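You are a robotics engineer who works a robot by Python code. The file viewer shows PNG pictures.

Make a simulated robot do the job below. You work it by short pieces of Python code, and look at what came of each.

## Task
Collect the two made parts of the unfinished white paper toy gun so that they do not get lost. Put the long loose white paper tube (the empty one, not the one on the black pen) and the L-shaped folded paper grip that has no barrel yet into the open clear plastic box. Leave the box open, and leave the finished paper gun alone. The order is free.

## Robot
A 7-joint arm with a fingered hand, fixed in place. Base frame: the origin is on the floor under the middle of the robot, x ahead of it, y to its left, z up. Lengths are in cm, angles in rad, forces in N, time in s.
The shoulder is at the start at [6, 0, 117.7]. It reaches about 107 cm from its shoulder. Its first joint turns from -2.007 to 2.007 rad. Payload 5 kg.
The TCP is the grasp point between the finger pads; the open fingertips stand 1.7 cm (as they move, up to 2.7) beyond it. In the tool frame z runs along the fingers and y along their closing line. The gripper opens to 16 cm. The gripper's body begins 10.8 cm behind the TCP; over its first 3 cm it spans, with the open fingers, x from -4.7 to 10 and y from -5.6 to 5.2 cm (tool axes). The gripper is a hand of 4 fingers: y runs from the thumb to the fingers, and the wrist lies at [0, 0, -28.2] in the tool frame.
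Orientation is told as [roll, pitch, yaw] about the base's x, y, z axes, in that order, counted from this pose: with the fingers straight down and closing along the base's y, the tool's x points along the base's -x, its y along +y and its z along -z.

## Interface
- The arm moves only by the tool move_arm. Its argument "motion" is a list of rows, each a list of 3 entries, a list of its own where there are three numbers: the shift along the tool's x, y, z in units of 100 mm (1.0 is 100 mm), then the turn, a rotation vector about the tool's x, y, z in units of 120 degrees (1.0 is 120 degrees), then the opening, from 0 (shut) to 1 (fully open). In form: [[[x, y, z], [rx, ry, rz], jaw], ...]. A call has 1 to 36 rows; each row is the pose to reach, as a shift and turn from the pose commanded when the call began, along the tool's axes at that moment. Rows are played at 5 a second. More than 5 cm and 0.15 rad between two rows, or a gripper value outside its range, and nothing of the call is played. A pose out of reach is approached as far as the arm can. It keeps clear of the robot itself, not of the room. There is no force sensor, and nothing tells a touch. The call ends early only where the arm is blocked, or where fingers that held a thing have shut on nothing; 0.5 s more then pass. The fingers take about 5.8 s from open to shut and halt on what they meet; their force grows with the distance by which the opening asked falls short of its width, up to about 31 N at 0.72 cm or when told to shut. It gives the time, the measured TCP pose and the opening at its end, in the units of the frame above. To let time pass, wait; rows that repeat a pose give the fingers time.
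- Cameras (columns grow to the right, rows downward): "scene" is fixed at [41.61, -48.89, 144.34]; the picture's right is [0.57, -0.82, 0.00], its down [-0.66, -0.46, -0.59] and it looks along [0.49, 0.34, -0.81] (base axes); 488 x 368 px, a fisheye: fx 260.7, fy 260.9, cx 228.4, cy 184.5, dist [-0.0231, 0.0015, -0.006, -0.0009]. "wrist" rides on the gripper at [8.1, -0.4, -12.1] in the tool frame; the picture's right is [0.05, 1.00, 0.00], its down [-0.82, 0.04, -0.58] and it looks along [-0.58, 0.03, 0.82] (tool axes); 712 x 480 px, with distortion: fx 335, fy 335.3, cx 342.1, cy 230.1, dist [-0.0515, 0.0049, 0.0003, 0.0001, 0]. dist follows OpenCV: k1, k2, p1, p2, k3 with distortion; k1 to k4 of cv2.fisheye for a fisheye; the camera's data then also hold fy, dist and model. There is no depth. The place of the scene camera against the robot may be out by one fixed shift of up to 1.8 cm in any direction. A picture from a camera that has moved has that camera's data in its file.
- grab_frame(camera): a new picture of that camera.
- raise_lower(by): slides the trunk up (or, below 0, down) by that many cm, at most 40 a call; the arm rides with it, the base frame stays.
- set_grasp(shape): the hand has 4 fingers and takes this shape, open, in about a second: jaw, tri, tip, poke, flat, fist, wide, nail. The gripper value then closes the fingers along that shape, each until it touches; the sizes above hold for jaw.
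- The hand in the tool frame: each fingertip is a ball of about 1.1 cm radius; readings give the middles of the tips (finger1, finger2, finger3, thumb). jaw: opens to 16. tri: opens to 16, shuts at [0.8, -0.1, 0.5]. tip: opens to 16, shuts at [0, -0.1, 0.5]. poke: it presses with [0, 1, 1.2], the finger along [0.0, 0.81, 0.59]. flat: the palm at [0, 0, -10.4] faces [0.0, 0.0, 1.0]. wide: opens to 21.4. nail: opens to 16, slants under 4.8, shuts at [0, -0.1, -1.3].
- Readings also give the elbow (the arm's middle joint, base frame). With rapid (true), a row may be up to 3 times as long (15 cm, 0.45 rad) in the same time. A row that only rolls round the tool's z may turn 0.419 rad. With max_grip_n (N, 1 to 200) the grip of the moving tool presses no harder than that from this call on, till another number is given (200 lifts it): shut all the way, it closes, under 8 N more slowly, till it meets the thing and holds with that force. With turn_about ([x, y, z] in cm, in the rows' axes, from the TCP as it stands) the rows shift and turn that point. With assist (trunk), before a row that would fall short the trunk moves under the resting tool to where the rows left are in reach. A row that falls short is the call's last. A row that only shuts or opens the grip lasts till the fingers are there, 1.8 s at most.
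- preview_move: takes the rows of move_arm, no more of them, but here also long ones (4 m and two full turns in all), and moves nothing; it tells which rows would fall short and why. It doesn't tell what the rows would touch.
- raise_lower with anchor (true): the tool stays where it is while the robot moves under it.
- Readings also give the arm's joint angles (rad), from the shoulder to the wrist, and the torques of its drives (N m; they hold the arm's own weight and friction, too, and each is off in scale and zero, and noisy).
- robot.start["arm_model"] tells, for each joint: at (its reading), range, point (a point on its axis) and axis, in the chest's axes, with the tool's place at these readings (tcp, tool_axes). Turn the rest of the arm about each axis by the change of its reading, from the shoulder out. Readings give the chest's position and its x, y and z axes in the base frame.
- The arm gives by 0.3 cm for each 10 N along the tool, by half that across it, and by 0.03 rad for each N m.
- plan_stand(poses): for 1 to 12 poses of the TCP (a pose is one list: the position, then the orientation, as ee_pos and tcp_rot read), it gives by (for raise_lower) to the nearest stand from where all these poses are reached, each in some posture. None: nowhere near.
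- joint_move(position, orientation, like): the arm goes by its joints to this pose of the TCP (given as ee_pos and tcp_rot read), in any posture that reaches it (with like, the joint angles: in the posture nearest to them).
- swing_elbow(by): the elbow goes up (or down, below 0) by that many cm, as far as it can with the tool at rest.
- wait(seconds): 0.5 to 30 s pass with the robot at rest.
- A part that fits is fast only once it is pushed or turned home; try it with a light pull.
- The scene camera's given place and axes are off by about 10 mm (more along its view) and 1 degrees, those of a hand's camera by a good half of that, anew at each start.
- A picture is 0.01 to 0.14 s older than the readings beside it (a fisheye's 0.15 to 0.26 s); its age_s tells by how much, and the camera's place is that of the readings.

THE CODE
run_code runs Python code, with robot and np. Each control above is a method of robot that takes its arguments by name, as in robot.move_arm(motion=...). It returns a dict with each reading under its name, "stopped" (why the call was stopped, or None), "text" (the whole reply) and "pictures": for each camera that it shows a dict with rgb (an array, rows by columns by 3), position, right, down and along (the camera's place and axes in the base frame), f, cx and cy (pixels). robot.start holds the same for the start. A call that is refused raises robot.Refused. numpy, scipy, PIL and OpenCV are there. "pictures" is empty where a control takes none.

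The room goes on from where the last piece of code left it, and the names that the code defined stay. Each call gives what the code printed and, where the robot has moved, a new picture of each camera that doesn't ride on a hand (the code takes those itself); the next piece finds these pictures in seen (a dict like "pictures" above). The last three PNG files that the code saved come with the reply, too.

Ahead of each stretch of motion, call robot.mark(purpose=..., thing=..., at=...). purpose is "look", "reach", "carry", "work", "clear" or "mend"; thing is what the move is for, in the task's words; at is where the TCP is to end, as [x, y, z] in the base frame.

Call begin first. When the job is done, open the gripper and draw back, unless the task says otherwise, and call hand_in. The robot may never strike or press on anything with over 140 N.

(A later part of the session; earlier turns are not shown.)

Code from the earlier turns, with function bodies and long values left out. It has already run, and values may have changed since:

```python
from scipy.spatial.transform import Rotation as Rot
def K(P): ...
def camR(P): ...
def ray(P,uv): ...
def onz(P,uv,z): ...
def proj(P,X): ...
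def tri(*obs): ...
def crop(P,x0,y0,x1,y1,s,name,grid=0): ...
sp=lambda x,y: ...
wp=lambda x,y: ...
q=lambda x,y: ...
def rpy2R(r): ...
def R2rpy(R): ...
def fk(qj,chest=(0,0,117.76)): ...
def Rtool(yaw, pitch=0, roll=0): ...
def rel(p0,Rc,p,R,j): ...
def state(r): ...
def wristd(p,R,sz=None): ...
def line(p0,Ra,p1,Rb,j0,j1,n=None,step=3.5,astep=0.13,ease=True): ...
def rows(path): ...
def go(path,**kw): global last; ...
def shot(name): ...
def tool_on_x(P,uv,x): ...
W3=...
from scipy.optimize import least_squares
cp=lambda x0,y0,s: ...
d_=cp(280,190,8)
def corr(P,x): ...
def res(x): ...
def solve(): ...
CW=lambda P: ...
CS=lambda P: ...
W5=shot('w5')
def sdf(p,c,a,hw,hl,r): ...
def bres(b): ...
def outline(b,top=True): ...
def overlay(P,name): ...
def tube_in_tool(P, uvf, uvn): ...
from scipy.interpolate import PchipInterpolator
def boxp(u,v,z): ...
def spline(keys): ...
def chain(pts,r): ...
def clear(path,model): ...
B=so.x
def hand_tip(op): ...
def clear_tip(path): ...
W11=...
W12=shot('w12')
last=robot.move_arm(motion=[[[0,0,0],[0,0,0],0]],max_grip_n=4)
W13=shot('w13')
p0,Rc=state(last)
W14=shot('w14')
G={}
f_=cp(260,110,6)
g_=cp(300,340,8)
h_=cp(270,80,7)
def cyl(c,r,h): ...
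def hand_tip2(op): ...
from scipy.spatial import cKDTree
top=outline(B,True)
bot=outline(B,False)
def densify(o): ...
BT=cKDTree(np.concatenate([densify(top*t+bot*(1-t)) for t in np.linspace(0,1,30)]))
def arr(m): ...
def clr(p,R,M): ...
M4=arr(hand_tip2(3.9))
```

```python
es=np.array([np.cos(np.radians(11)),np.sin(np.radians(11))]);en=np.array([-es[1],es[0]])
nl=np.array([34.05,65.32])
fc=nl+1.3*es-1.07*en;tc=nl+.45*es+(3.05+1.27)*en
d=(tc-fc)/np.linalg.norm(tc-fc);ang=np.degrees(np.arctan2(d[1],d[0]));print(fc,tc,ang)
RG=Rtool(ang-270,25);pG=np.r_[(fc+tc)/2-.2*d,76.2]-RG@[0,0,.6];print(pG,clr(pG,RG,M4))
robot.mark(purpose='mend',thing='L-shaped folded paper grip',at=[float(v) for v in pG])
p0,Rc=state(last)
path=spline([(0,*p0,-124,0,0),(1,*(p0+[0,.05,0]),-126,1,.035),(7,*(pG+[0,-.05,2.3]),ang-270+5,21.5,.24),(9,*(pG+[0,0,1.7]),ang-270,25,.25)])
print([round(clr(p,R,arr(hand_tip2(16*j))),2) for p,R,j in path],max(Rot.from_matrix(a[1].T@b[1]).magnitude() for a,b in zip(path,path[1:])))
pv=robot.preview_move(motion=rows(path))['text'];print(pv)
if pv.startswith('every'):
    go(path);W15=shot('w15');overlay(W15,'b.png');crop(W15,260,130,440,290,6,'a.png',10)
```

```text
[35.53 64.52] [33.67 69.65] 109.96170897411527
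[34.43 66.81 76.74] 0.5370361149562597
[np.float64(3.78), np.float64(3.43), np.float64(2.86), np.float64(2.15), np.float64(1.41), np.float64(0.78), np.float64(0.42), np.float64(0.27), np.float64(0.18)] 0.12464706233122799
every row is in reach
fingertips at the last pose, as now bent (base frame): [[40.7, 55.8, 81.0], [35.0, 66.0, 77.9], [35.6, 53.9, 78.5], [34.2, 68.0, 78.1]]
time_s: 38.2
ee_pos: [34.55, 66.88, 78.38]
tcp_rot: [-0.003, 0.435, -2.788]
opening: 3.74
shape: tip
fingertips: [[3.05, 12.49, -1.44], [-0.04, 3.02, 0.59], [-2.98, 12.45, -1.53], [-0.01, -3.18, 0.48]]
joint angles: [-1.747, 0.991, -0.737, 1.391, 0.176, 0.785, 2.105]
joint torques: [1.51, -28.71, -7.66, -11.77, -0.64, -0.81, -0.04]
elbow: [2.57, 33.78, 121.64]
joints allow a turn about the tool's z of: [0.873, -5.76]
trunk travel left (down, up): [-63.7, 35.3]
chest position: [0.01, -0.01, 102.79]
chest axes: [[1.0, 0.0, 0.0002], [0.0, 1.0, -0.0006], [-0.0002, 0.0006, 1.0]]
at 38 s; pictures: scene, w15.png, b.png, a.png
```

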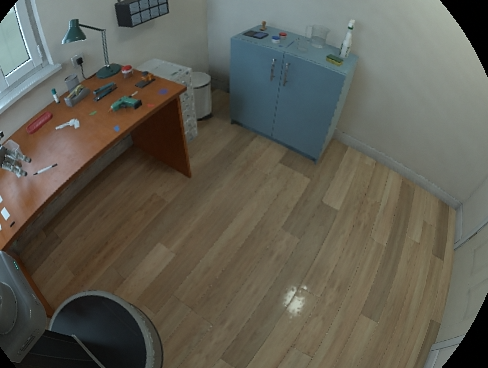

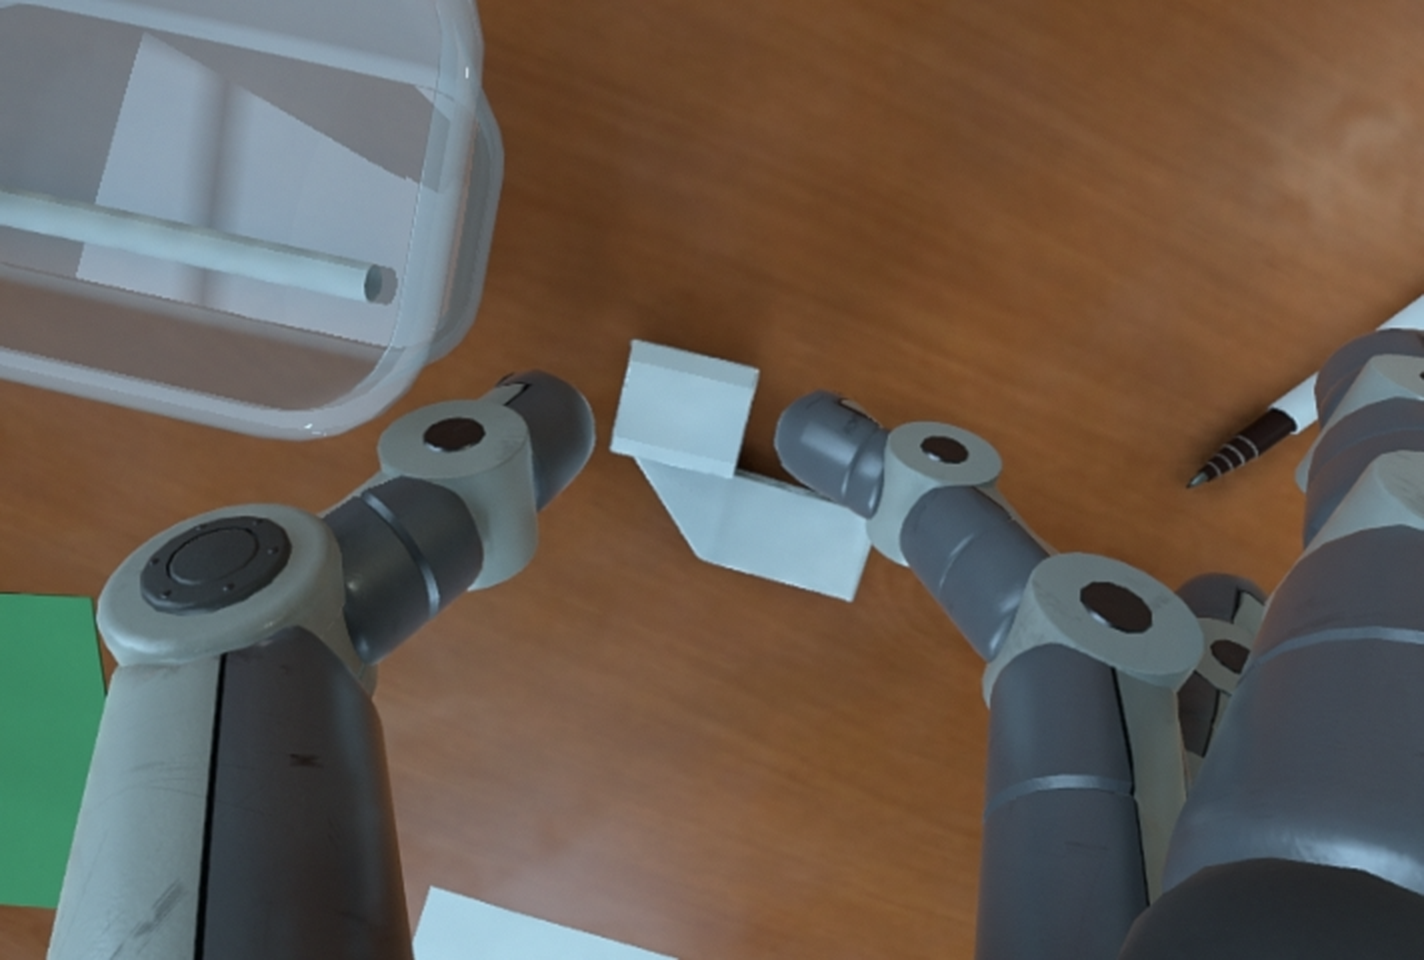

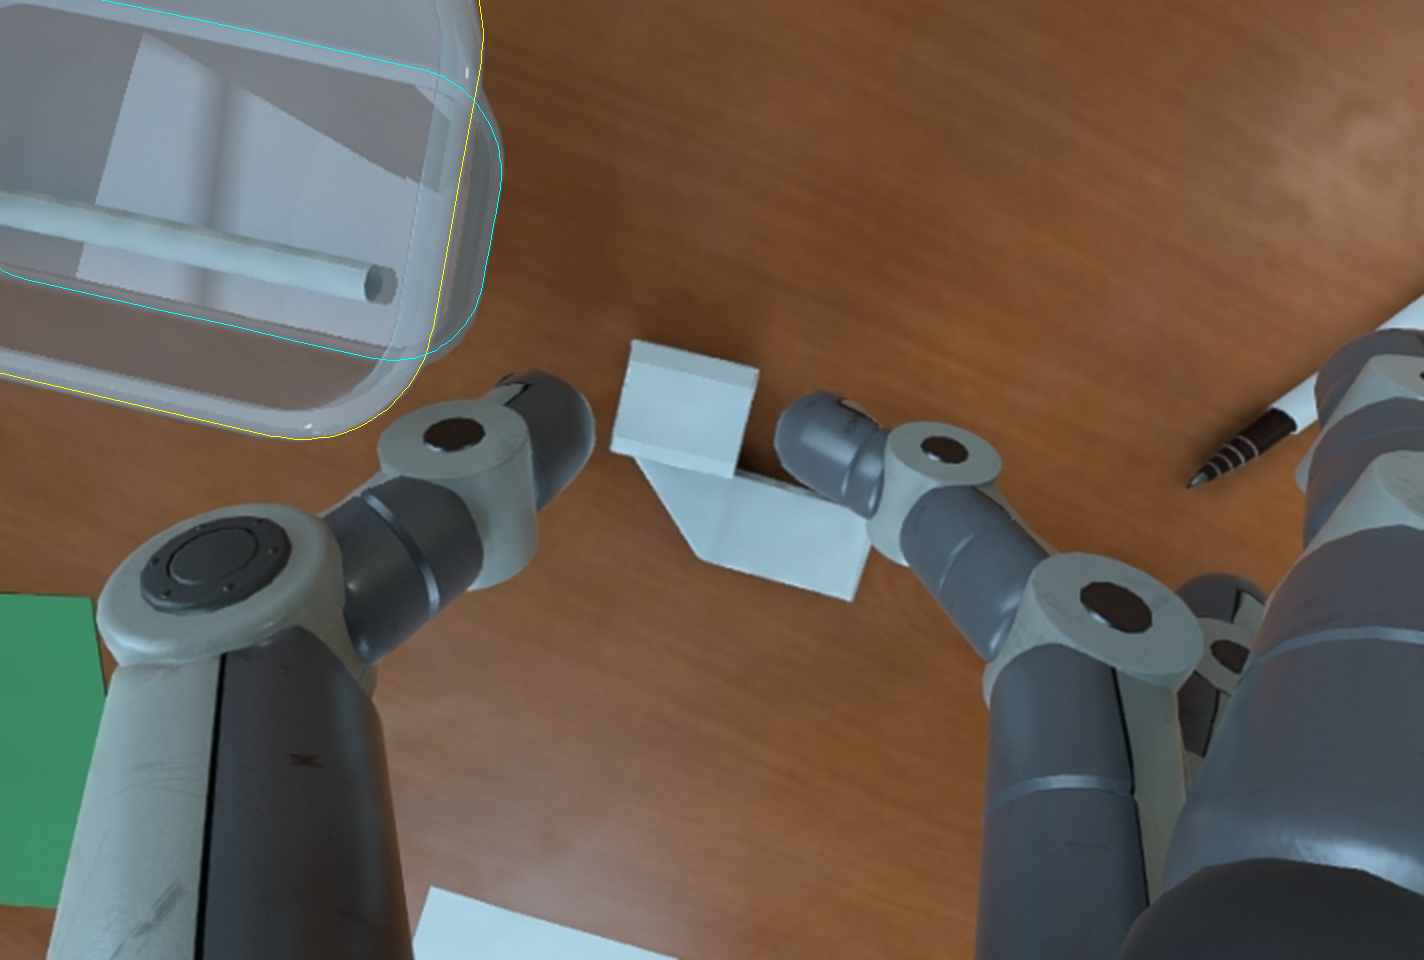

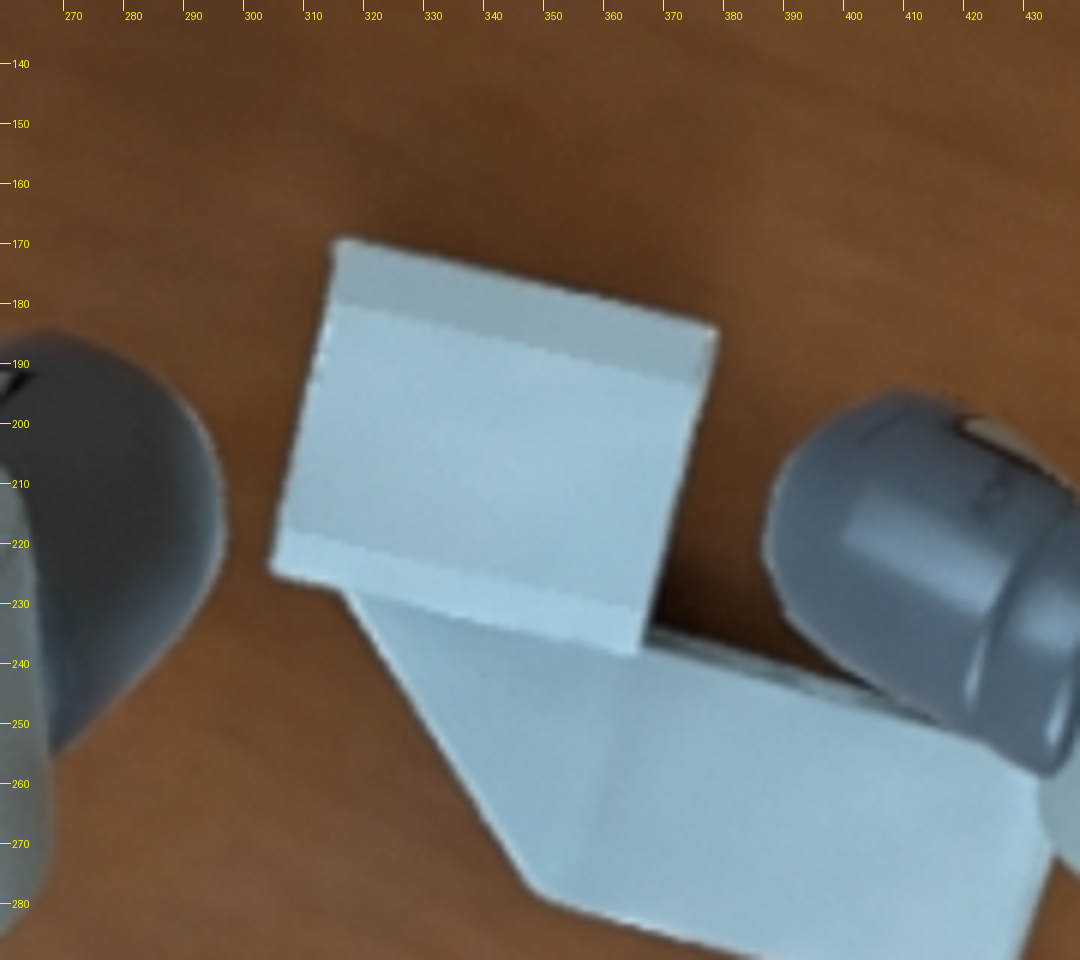

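```python
i_=cp(260,130,6)
C={n:onz(CW(W15),i_(*uv),z) for n,uv,z in [('fl',(267,574),76.28),('fr',(337,236),76.2),('nr',(720,329),76.2),('nl',(639,656),76.28),('inner',(650,625),75.4)]};print(C)
p0,Rc=state(last)
es=(C['nr']-C['nl']+C['fr']-C['fl'])[:2];es/=np.linalg.norm(es);en=np.array([-es[1],es[0]])
for n,t in (('finger',[0,2.95,.6]),('thumb',[0,-3.15,.45])):
    x=p0+Rc@t;print(n,x,(x-C['nl'])[:2]@es,(x-C['nl'])[:2]@en)
print((C['fl']-C['nl'])[:2]@es,(C['fl']-C['nl'])[:2]@en,(C['inner']-C['nl'])[:2]@es)
pG=np.r_[p0[:2]+[0,.05],76.62]
path=[(p0+(pG-p0)*t,Rc,.25) for t in (.35,.75,1)]
print([round(clr(p,R,M4),2) for p,R,j in path])
go(path);W16=shot('w16');crop(W16,260,130,440,290,6,'a.png',10)
```

```text
{'fl': array([33.36, 68.3 , 76.28]), 'fr': array([36.05, 68.8 , 76.2 ]), 'nr': array([36.56, 65.73, 76.2 ]), 'nl': array([33.91, 65.27, 76.28]), 'inner': array([34.06, 65.16, 75.4 ])}
finger [35.81 64.2  77.83] 1.6802810013896285 -1.3925156332906556
thumb [33.63 69.9  77.98] 0.5489429615693228 4.60158810860441
-0.006547365728052943 3.070428114831072 0.12519043561756973
[np.float64(0.25), np.float64(0.42), np.float64(0.42)]
time_s: 39.2
ee_pos: [34.45, 66.76, 76.99]
tcp_rot: [-0.007, 0.436, -2.797]
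opening: 3.85
shape: tip
fingertips: [[3.05, 12.49, -1.44], [-0.04, 3.02, 0.59], [-2.98, 12.45, -1.53], [-0.03, -3.11, 0.31]]
joint angles: [-1.745, 1.016, -0.73, 1.389, 0.194, 0.761, 2.122]
joint torques: [0.65, -24.85, -4.59, -9.24, -0.2, -0.32, -0.05]
elbow: [2.69, 34.42, 120.79]
joints allow a turn about the tool's z of: [1.047, -5.934]
trunk travel left (down, up): [-63.7, 35.3]
chest position: [-0.0, -0.07, 102.81]
chest axes: [[1.0, 0.0, 0.0003], [0.0, 1.0, 0.0002], [-0.0003, -0.0002, 1.0]]
at 39 s; pictures: scene, w16.png, a.png
```

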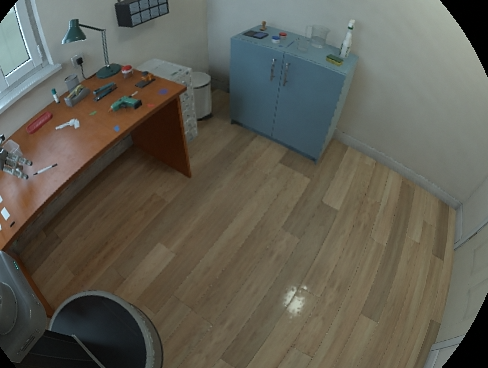

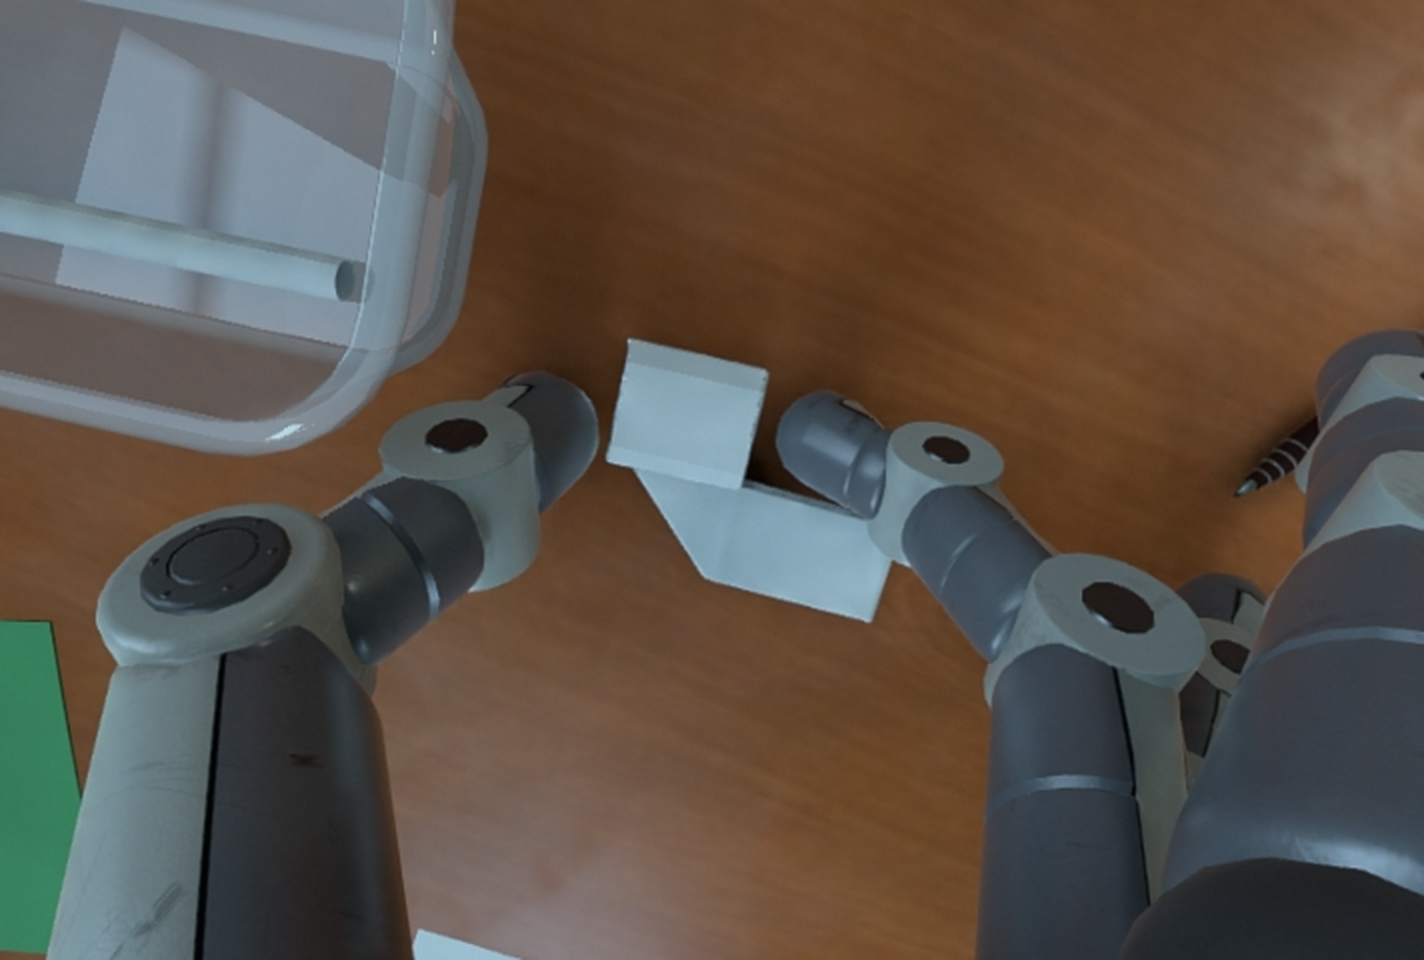

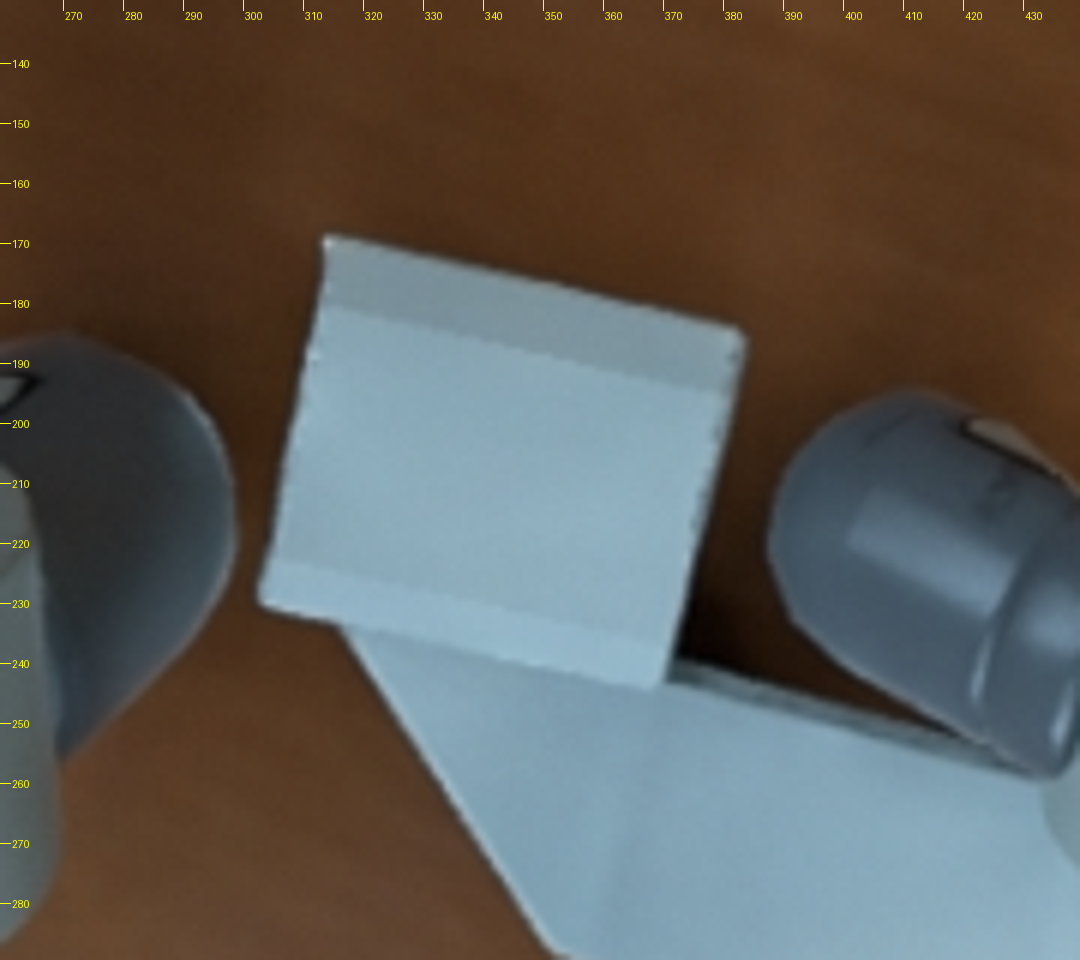

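```python
p0,Rc=state(last)
go([(p0+[0,0,.25],Rc,.25),(p0+[0,0,.25],Rc,0)],max_grip_n=4)
W17=shot('w17');crop(W17,260,130,440,290,6,'a.png',10)
```

```text
time_s: 40.7
ee_pos: [34.46, 66.76, 77.02]
tcp_rot: [-0.007, 0.434, -2.797]
opening: 2.65
shape: tip
fingertips: [[2.97, 11.56, -0.61], [0.01, 2.08, 0.64], [-3.0, 11.52, -0.8], [-0.04, -2.79, 0.35]]
joint angles: [-1.745, 1.016, -0.73, 1.388, 0.192, 0.764, 2.121]
joint torques: [1.6, -26.54, -6.4, -10.18, -0.58, -0.49, -0.05]
elbow: [2.69, 34.42, 120.79]
joints allow a turn about the tool's z of: [1.047, -5.76]
trunk travel left (down, up): [-63.7, 35.3]
chest position: [0.02, -0.04, 102.79]
chest axes: [[1.0, 0.0, 0.0001], [0.0, 1.0, -0.0002], [-0.0001, 0.0002, 1.0]]
at 41 s; pictures: scene, w17.png, a.png
```

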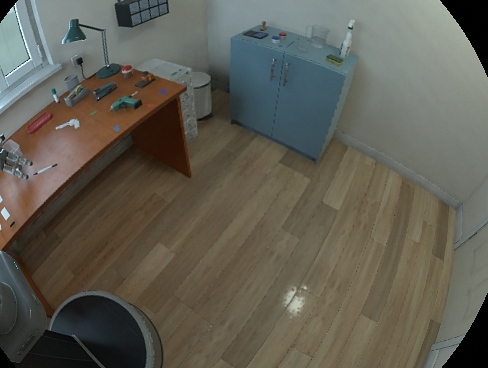

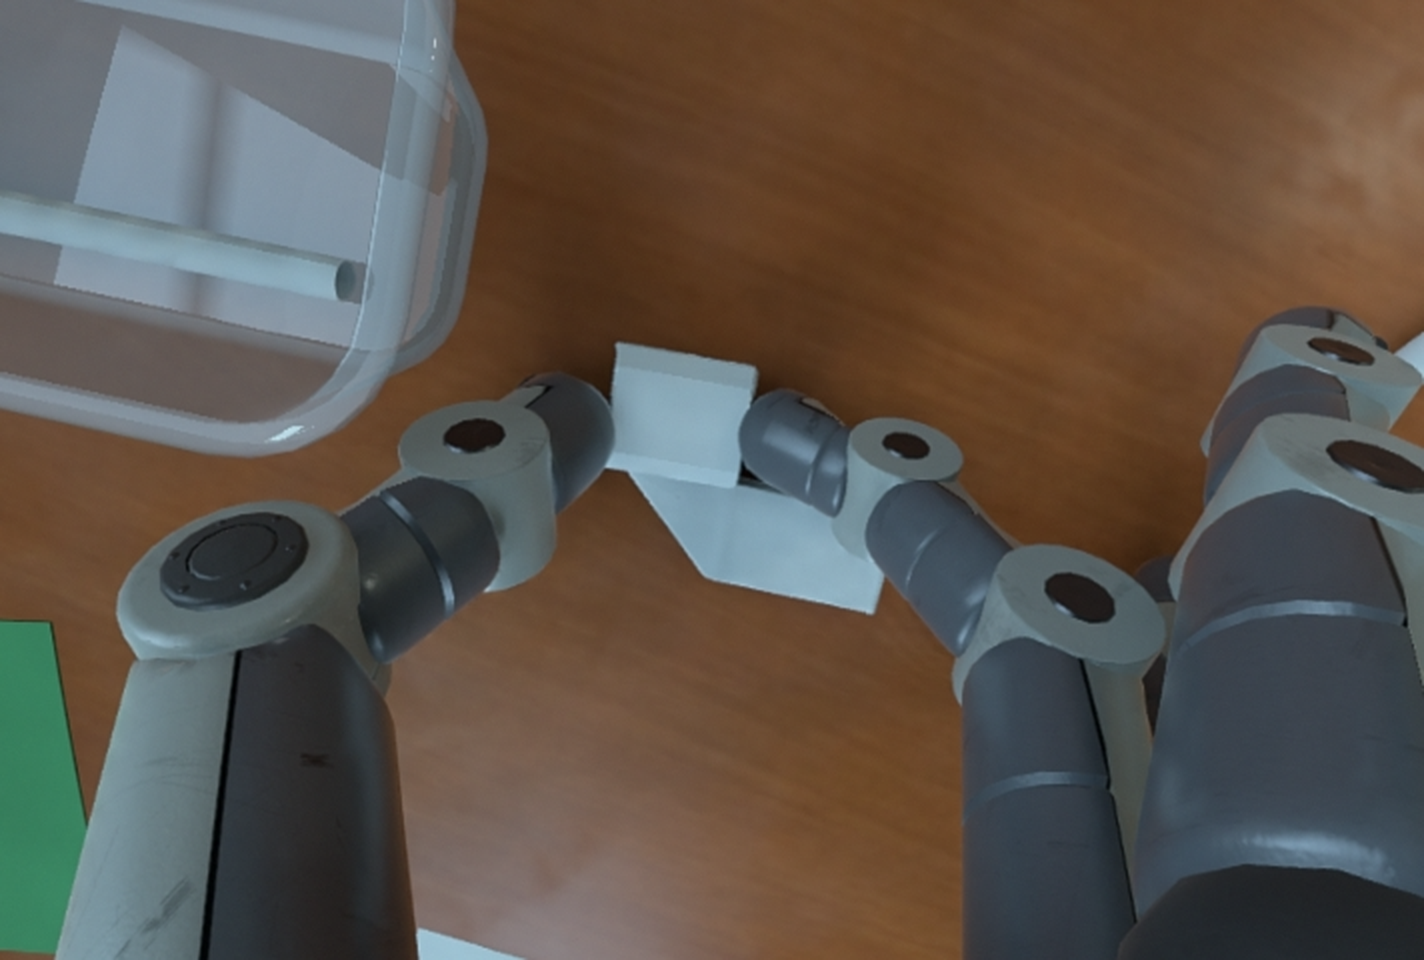

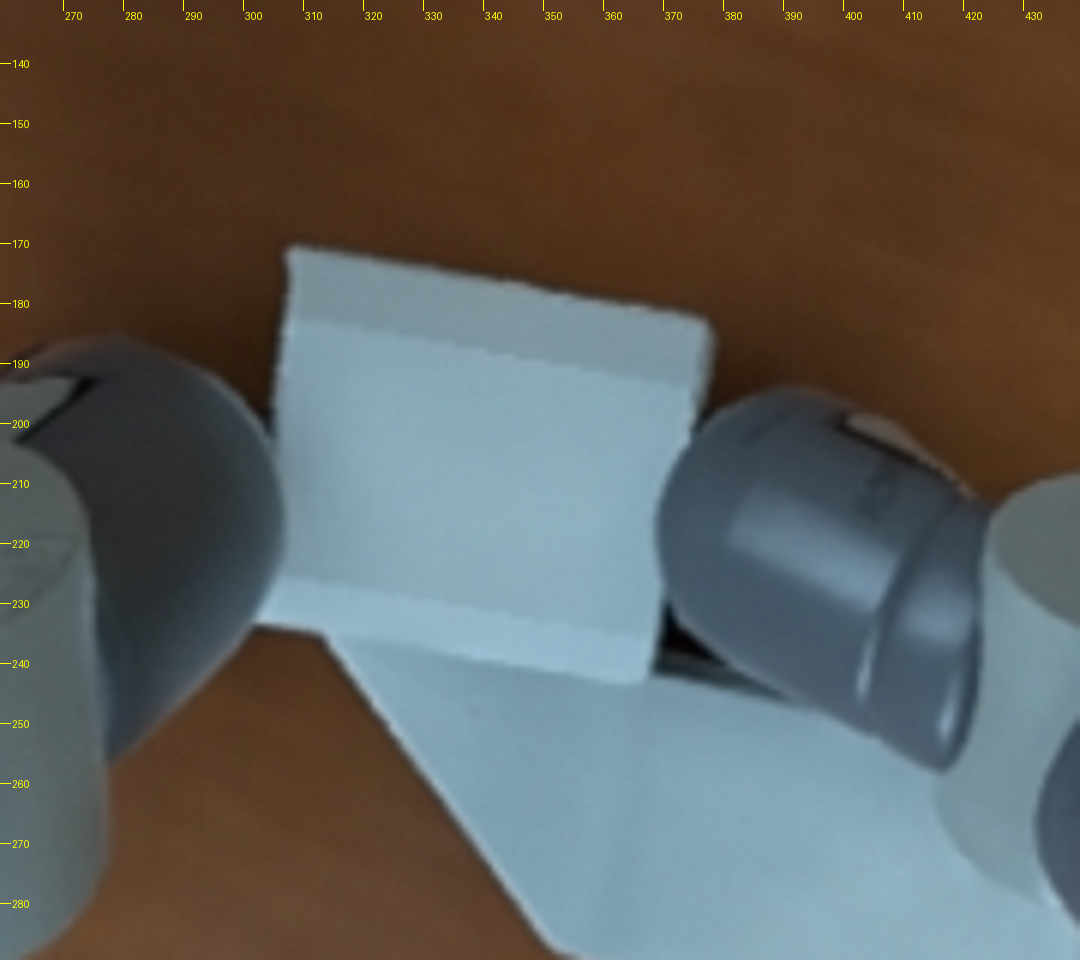

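```python
robot.mark(purpose='carry',thing='L-shaped folded paper grip',at=[35.7,80,80.5])
p0,Rc=state(last);M3=arr(hand_tip2(2.7))
path=[(p0+np.array([-.1,-.2,1])*h,Rc,0) for h in (.6,1.3,2.1,2.9)]
print([round(clr(p,R,M3),2) for p,R,j in path])
go(path)
W18=shot('w18');crop(W18,260,130,460,330,6,'a.png',10)
```

```text
[np.float64(0.85), np.float64(0.84), np.float64(0.9), np.float64(1.27)]
time_s: 42.0
ee_pos: [34.18, 66.22, 79.9]
tcp_rot: [-0.002, 0.436, -2.795]
opening: 2.47
shape: tip
fingertips: [[3.05, 10.95, -0.44], [0.01, 2.08, 0.64], [-2.93, 10.99, -0.42], [-0.03, -2.75, 0.41]]
joint angles: [-1.768, 0.963, -0.754, 1.415, 0.166, 0.799, 2.107]
joint torques: [1.37, -27.71, -6.88, -11.85, -0.61, -0.78, -0.01]
elbow: [2.29, 33.4, 122.62]
joints allow a turn about the tool's z of: [0.698, -5.76]
trunk travel left (down, up): [-63.7, 35.3]
chest position: [0.04, -0.03, 102.79]
chest axes: [[1.0, 0.0, -0.0001], [0.0, 1.0, -0.0003], [0.0001, 0.0003, 1.0]]
at 42 s; pictures: scene, w18.png, a.png
```

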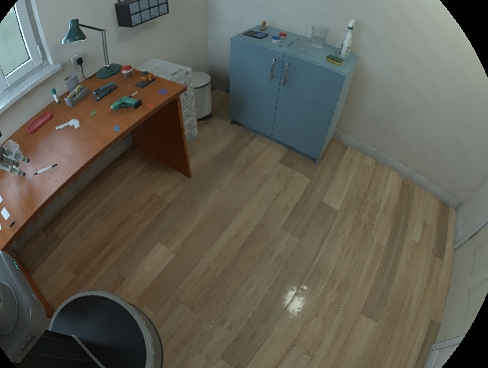

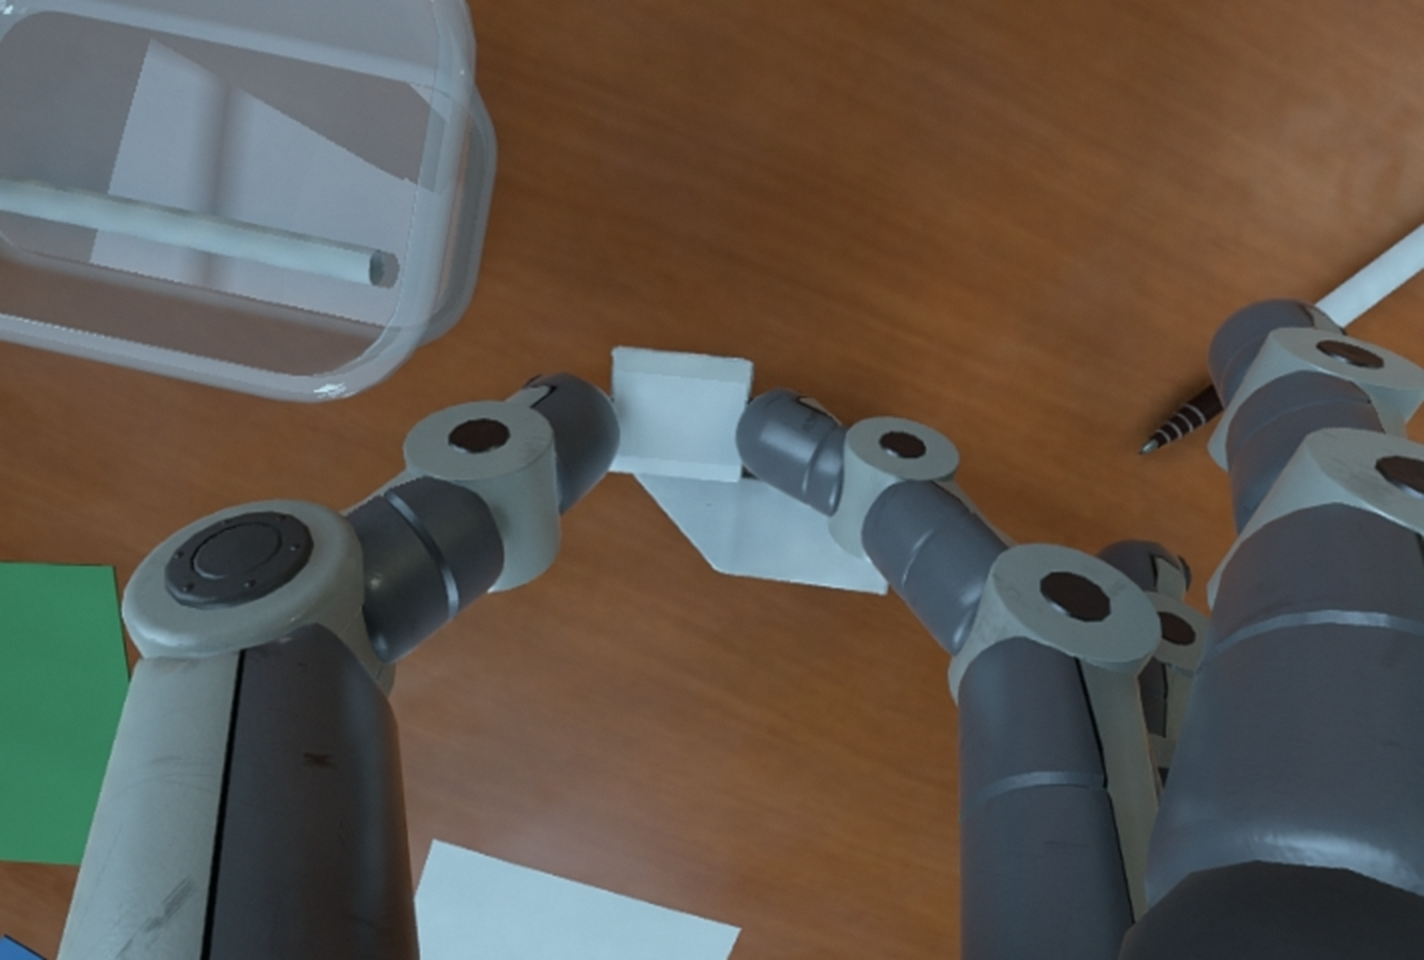

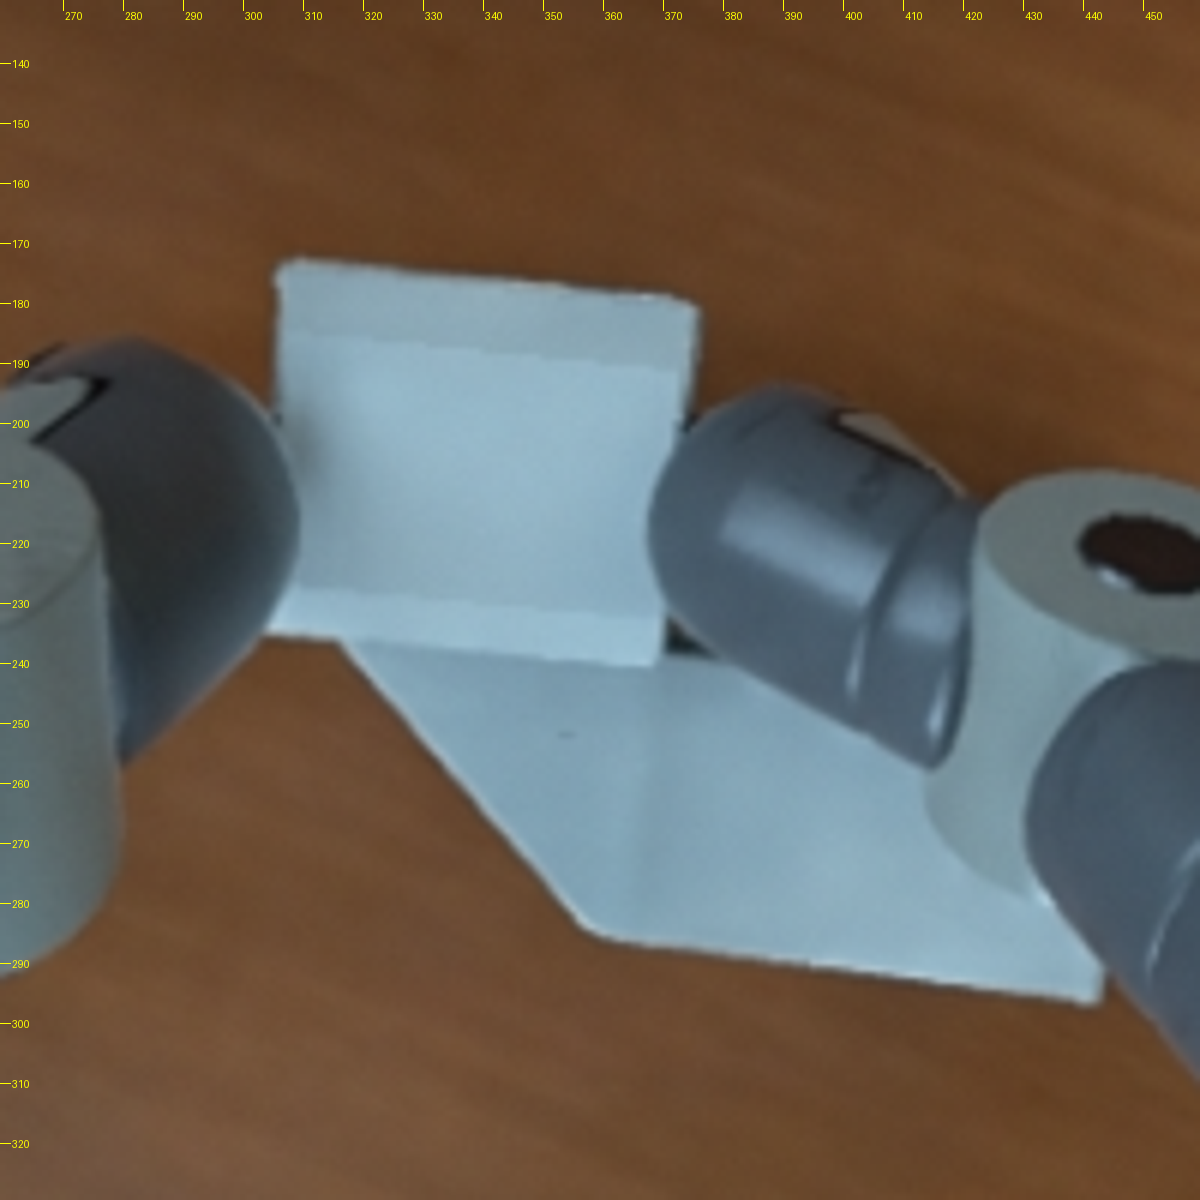

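```python
p0,Rc=state(last)
model=np.array([[33.3,68.2,76.29],[35.9,68.9,76.2],[36.59,65.84,76.19],[33.98,65.31,76.28],[31.64,64.97,75.65],[32.27,60.66,75.35]])
uvs=np.array([i_(262,632),i_(275,268),i_(700,306),i_(656,666),i_(590,936),i_(1099,1005)])
c0=model.mean(0)
fo=lambda x,m:Rot.from_rotvec(x[3:]).apply(m-c0)+c0+x[:3]
so=least_squares(lambda x:np.r_[(proj(CW(W18),fo(x,model))-uvs).ravel(),x[3:5]/.15],[0,-.5,3,0,0,.1]);print(so.x[:3],np.degrees(so.x[3:]),so.cost)
edge=np.array([[33.3,68.2,76.29],[35.9,68.9,76.2],[36.59,65.84,76.19],[36.59,65.84,75.05],[35.9,68.9,75.05],[33.3,68.2,75.1],[31.64,64.97,75.3],[32.27,60.66,75.0],[34.82,61.16,75.0],[34.2,65.2,75.1],[36.59,65.84,75.05]])
OB=(fo(so.x,edge)-p0)@Rc;print(OB)
MO=arr(chain(list(OB),.1));com=(fo(so.x,np.array([[33.9,65.5,75.55]]))[0]-p0)@Rc
MR=arr(hand_tip2(3.5)+chain([[-4,0,-11.5],[-4,0,-17]],1.5))
from scipy.optimize import differential_evolution
def ev(x):
    p=boxp(*x[:3]);R=Rtool(x[3],x[4],x[5]);o=p+MO[0]@R.T
    ins=max(sdf(k,B[:2],B[2],B[3],B[4],B[5]) for k in p+OB@R.T)
    return p,R,clr(p,R,MR),clr(p,R,MO),ins,o[:,2].min(),(p+R@com)[2],wristd(p,R)
def cost(x):
    p,R,ch,co,ins,lo,cz,wd=ev(x)
    return .5*lo+.5*cz+10*(max(0,.75-ch)+max(0,.7-co)+max(0,ins+1.1)+max(0,wd-76.3)+max(0,75.5-lo))+.002*abs(x[3]+160)+.004*abs(x[4]-25)+.004*abs(x[5])
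for lo_,hi_ in ((-185,-150),(-150,-120),(-120,-75)):
    r=differential_evolution(cost,[(-3,3),(-5,5),(77,84),(lo_,hi_),(-10,60),(-40,40)],seed=1,maxiter=70,popsize=12,tol=1e-5,polish=False)
    print(r.x,np.array(ev(r.x)[2:]),ev(r.x)[1][:,2])
```

```text
[-0.23 -0.44  2.45] [1.03 1.69 4.32] 0.3205320923252435
[[-1.1  -1.82  0.69]
 [ 1.27 -1.8   1.96]
 [ 1.09  1.33  1.97]
 [ 0.59  1.3   2.99]
 [ 0.76 -1.83  2.99]
 [-1.63 -1.85  1.76]
 [-3.78  0.82  0.54]
 [-4.46  5.13  0.66]
 [-2.13  5.33  1.81]
 [-1.61  1.28  1.85]
 [ 0.59  1.3   2.99]]
[   0.51   -0.68   78.94 -152.02   29.46    3.79] [ 0.75  0.7  -1.69 75.84 76.93 74.  ] [ 0.41  0.28 -0.87]
[   0.45   -0.56   78.9  -147.43   30.48    3.41] [ 0.75  0.71 -1.68 75.76 76.87 73.19] [ 0.4   0.32 -0.86]
[  -0.5    -1.21   81.25 -119.73   51.39   12.29] [ 0.75  0.79 -1.49 76.35 79.02 61.91] [ 0.27  0.74 -0.61]
at 42 s; pictures: none, as the robot has not moved
```

```python
def chain(pts,r): return [(p,r) for a,b in zip(pts,pts[1:]) for p in np.linspace(a,b,max(3,int(np.linalg.norm(np.array(b)-np.array(a))/.35)))]
MR=arr(hand_tip2(3.7)+chain([[-4,0,-11.5],[-4,0,-17]],1.5));M3=arr(hand_tip2(2.6));MO=arr(chain(list(OB),.1))
ta,tb=np.array([32.85,85.78,75.65]),np.array([34.86,75.12,75.65]);print(onz(CW(W18),wp(379,268),75.65))
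TT=cKDTree(np.linspace(ta,tb,80))
def cost2(x):
    p=boxp(*x[:3]);R=Rtool(*x[3:6]);dv=boxp(x[6],x[7],1)-boxp(0,0,0);c=0
    o=p+MO[0]@R.T
    ch=min(clr(p+dv*h,R,MR) for h in np.arange(0,5,.7));co=min(clr(p+dv*h,R,MO) for h in np.arange(0,6,1.))
    ct=TT.query(o)[0].min()-.5
    cost2.v=(ch,co,ct,o[:,2].min(),wristd(p+dv*6,R))
    return .25*x[2]-1.5*min(ch,co,.95)+10*(max(0,.15-ct)+max(0,cost2.v[4]-76.5))+.003*abs(x[5])+.003*abs(x[4]-25)
r=differential_evolution(cost2,[(-.5,1.5),(-2,1),(78.5,80.5),(-165,-140),(15,38),(-8,10),(-.3,.3),(-.4,.3)],seed=1,maxiter=45,popsize=8,tol=1e-6,polish=False)
cost2(r.x);print(r.x,np.array(cost2.v));XR=r.x
```

```text
[34.92 75.23 75.65]
[   0.96   -0.73   79.82 -152.79   23.19    7.6    -0.03    0.05] [ 0.94  0.94  1.01 76.63 75.53]
at 42 s; pictures: none, as the robot has not moved
```

```python
r=differential_evolution(cost2,[(0,1.5),(-1.5,.3),(79.1,79.2),(-160,-143),(20,34),(0,10),(-.2,.2),(-.2,.2)],seed=2,maxiter=50,popsize=8,tol=1e-7,polish=False)
cost2(r.x);print(r.x,np.array(cost2.v));XR=r.x
pD=boxp(*XR[:3]);RD=Rtool(*XR[3:6]);dv=boxp(XR[6],XR[7],1)-boxp(0,0,0);pH=pD+dv*5.3
def spline2(keys):
    t=[k[0] for k in keys];f=PchipInterpolator(t,np.array([k[1:] for k in keys],float))
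    return [(v[:3],Rtool(*v[3:6]),float(np.clip(v[6],0,1))) for v in f(np.arange(1,t[-1]+1))]
p0,Rc=state(last);a0=np.array([-160.1,25,0]);a1=XR[3:6];A=lambda t:a0+(a1-a0)*t
path=spline2([(0,*p0,*a0,0),(1,*(p0+[0,0,.7]),*a0,0),(5,34.3,67.6,84.8,*A(.15),0),(9,35.2,72.6,85.8,*A(.55),0),(13,*(pH+[-.15,-.9,.9]),*A(.95),0),(15,*pH,*a1,0)])
cl=np.array([[clr(p,R,M3),clr(p,R,MO),wristd(p,R)] for p,R,j in path]);print(cl.T)
robot.mark(purpose='carry',thing='L-shaped folded paper grip',at=[float(v) for v in pD])
pv=robot.preview_move(motion=rows(path+[(pD,RD,0)]))['text'];print(pv)
if pv.startswith('every') and cl[:,:2].min()>1:
    go(path);W19=shot('w19');overlay(W19,'a.png')
```

```text
[   0.29   -0.54   79.2  -146.02   25.2     7.26    0.17    0.07] [ 0.81  0.81  0.29 76.   74.83]
[[ 1.56  1.72  1.92  2.44  2.83  2.97  3.22  3.73  3.42  3.26  3.77  3.37
   2.3   1.61  1.08]
 [ 3.22  2.92  2.57  2.3   2.29  2.17  2.33  2.45  2.45  2.29  1.89  1.69
   1.92  2.1   1.67]
 [64.53 64.63 64.86 65.16 65.49 65.99 66.8  67.78 68.82 70.1  71.65 73.1
  74.02 74.47 74.66]]
every row is in reach
fingertips at the last pose, as now bent (base frame): [[44.3, 71.8, 79.4], [37.3, 78.1, 78.3], [39.7, 69.0, 76.8], [34.6, 81.9, 79.1]]
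time_s: 45.4
ee_pos: [36.77, 80.24, 84.39]
tcp_rot: [-0.138, 0.441, -2.604]
opening: 2.47
shape: tip
fingertips: [[3.05, 10.95, -0.44], [0.01, 2.08, 0.64], [-2.93, 10.99, -0.42], [-0.03, -2.75, 0.41]]
joint angles: [-1.491, 1.124, -0.593, 0.829, 0.166, 1.005, 1.84]
joint torques: [0.73, -33.88, -3.77, -13.38, -0.27, -1.12, 0.01]
elbow: [11.08, 36.21, 116.62]
joints allow a turn about the tool's z of: [1.396, -5.236]
trunk travel left (down, up): [-63.7, 35.3]
chest position: [0.03, -0.03, 102.79]
chest axes: [[1.0, 0.0, 0.0], [0.0, 1.0, -0.0003], [0.0, 0.0003, 1.0]]
at 45 s; pictures: scene, w19.png, a.png
```

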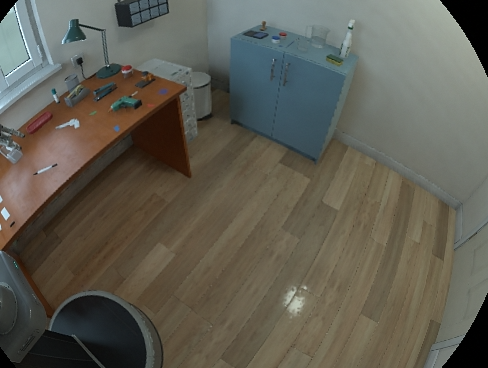

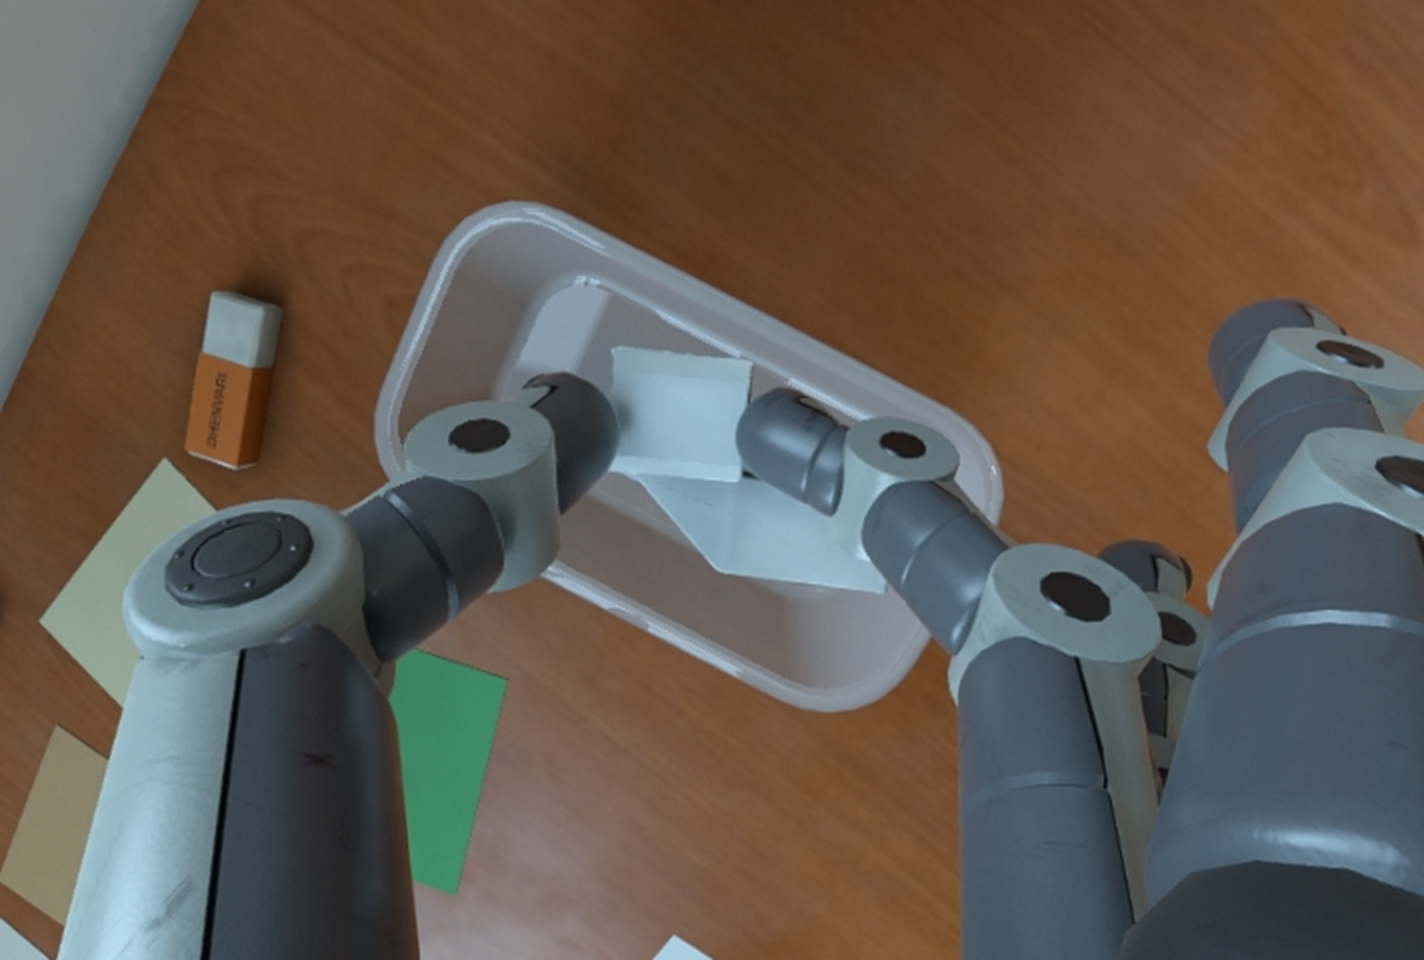

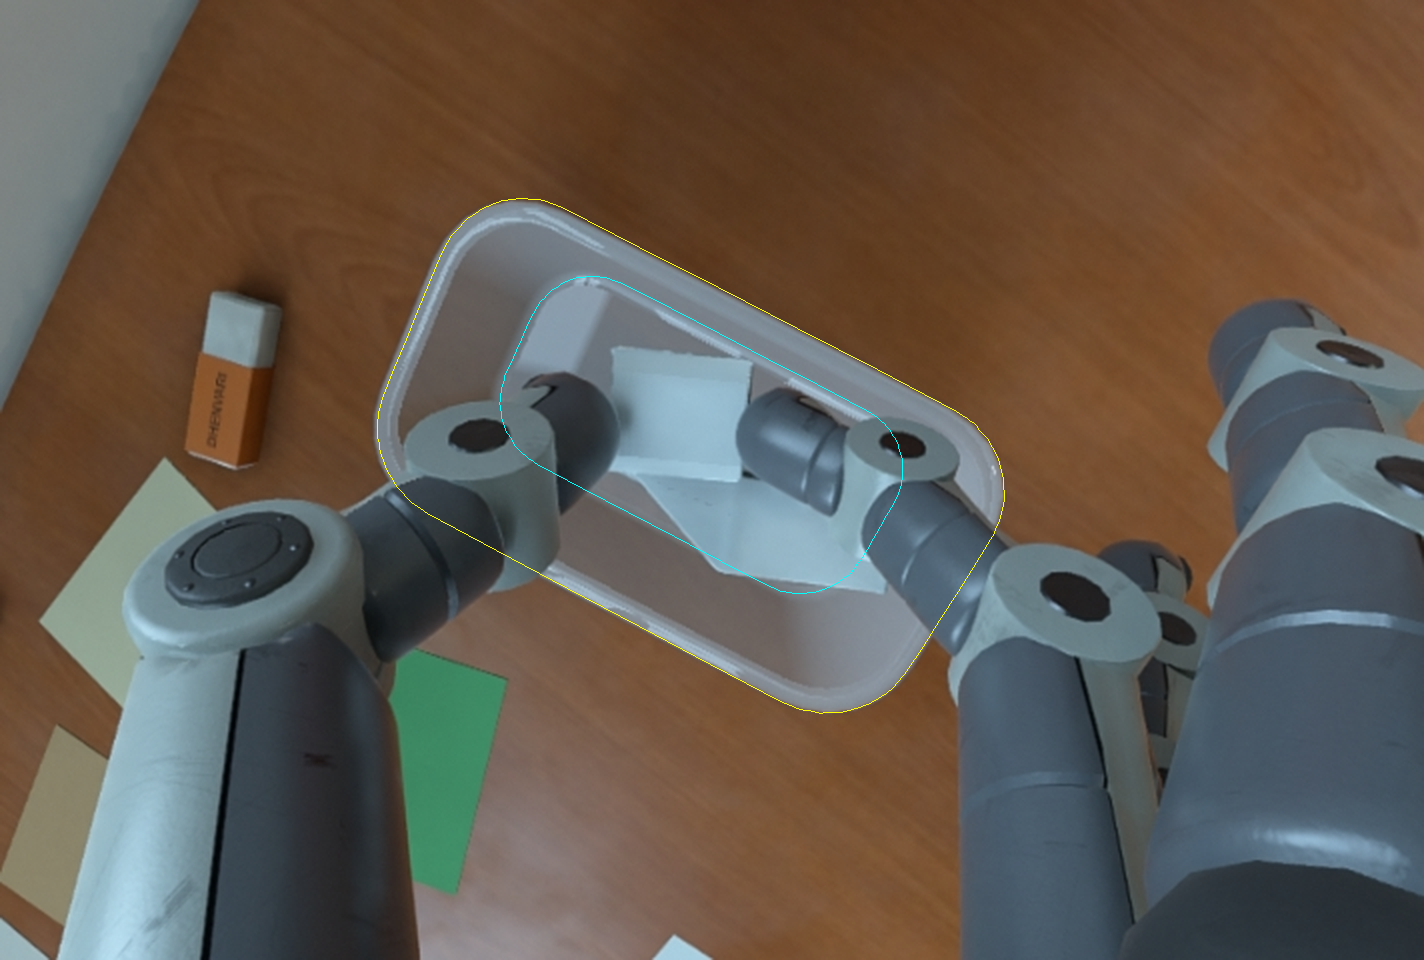

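```python
p0,Rc=state(last)
path=line(p0,Rc,pD,RD,0,0,n=7)
print(np.array([[clr(p,R,M3),clr(p,R,MO)] for p,R,j in path]).T)
go(path);W20=shot('w20');overlay(W20,'w20.png')
p0,Rc=state(last);print(clr(p0,Rc,MR),(p0+MO[0]@Rc.T)[:,2].min())
```

```text
[[0.8  0.73 0.74 0.77 0.79 0.8  0.81]
 [1.56 1.48 1.46 1.36 1.09 0.9  0.81]]
time_s: 47.2
ee_pos: [36.03, 79.57, 79.2]
tcp_rot: [-0.137, 0.429, -2.605]
opening: 2.47
shape: tip
fingertips: [[3.05, 10.95, -0.44], [0.01, 2.08, 0.64], [-2.93, 10.99, -0.42], [-0.03, -2.75, 0.41]]
joint angles: [-1.506, 1.157, -0.567, 0.901, 0.206, 0.894, 1.871]
joint torques: [1.32, -34.26, -4.44, -13.66, -0.38, -0.98, -0.04]
elbow: [10.27, 36.69, 115.42]
joints allow a turn about the tool's z of: [1.396, -5.411]
trunk travel left (down, up): [-63.7, 35.3]
chest position: [0.03, -0.02, 102.79]
chest axes: [[1.0, 0.0, 0.0], [0.0, 1.0, -0.0004], [0.0, 0.0004, 1.0]]
0.8243624668702636 76.01600402055016
at 47 s; pictures: scene, w20.png
```

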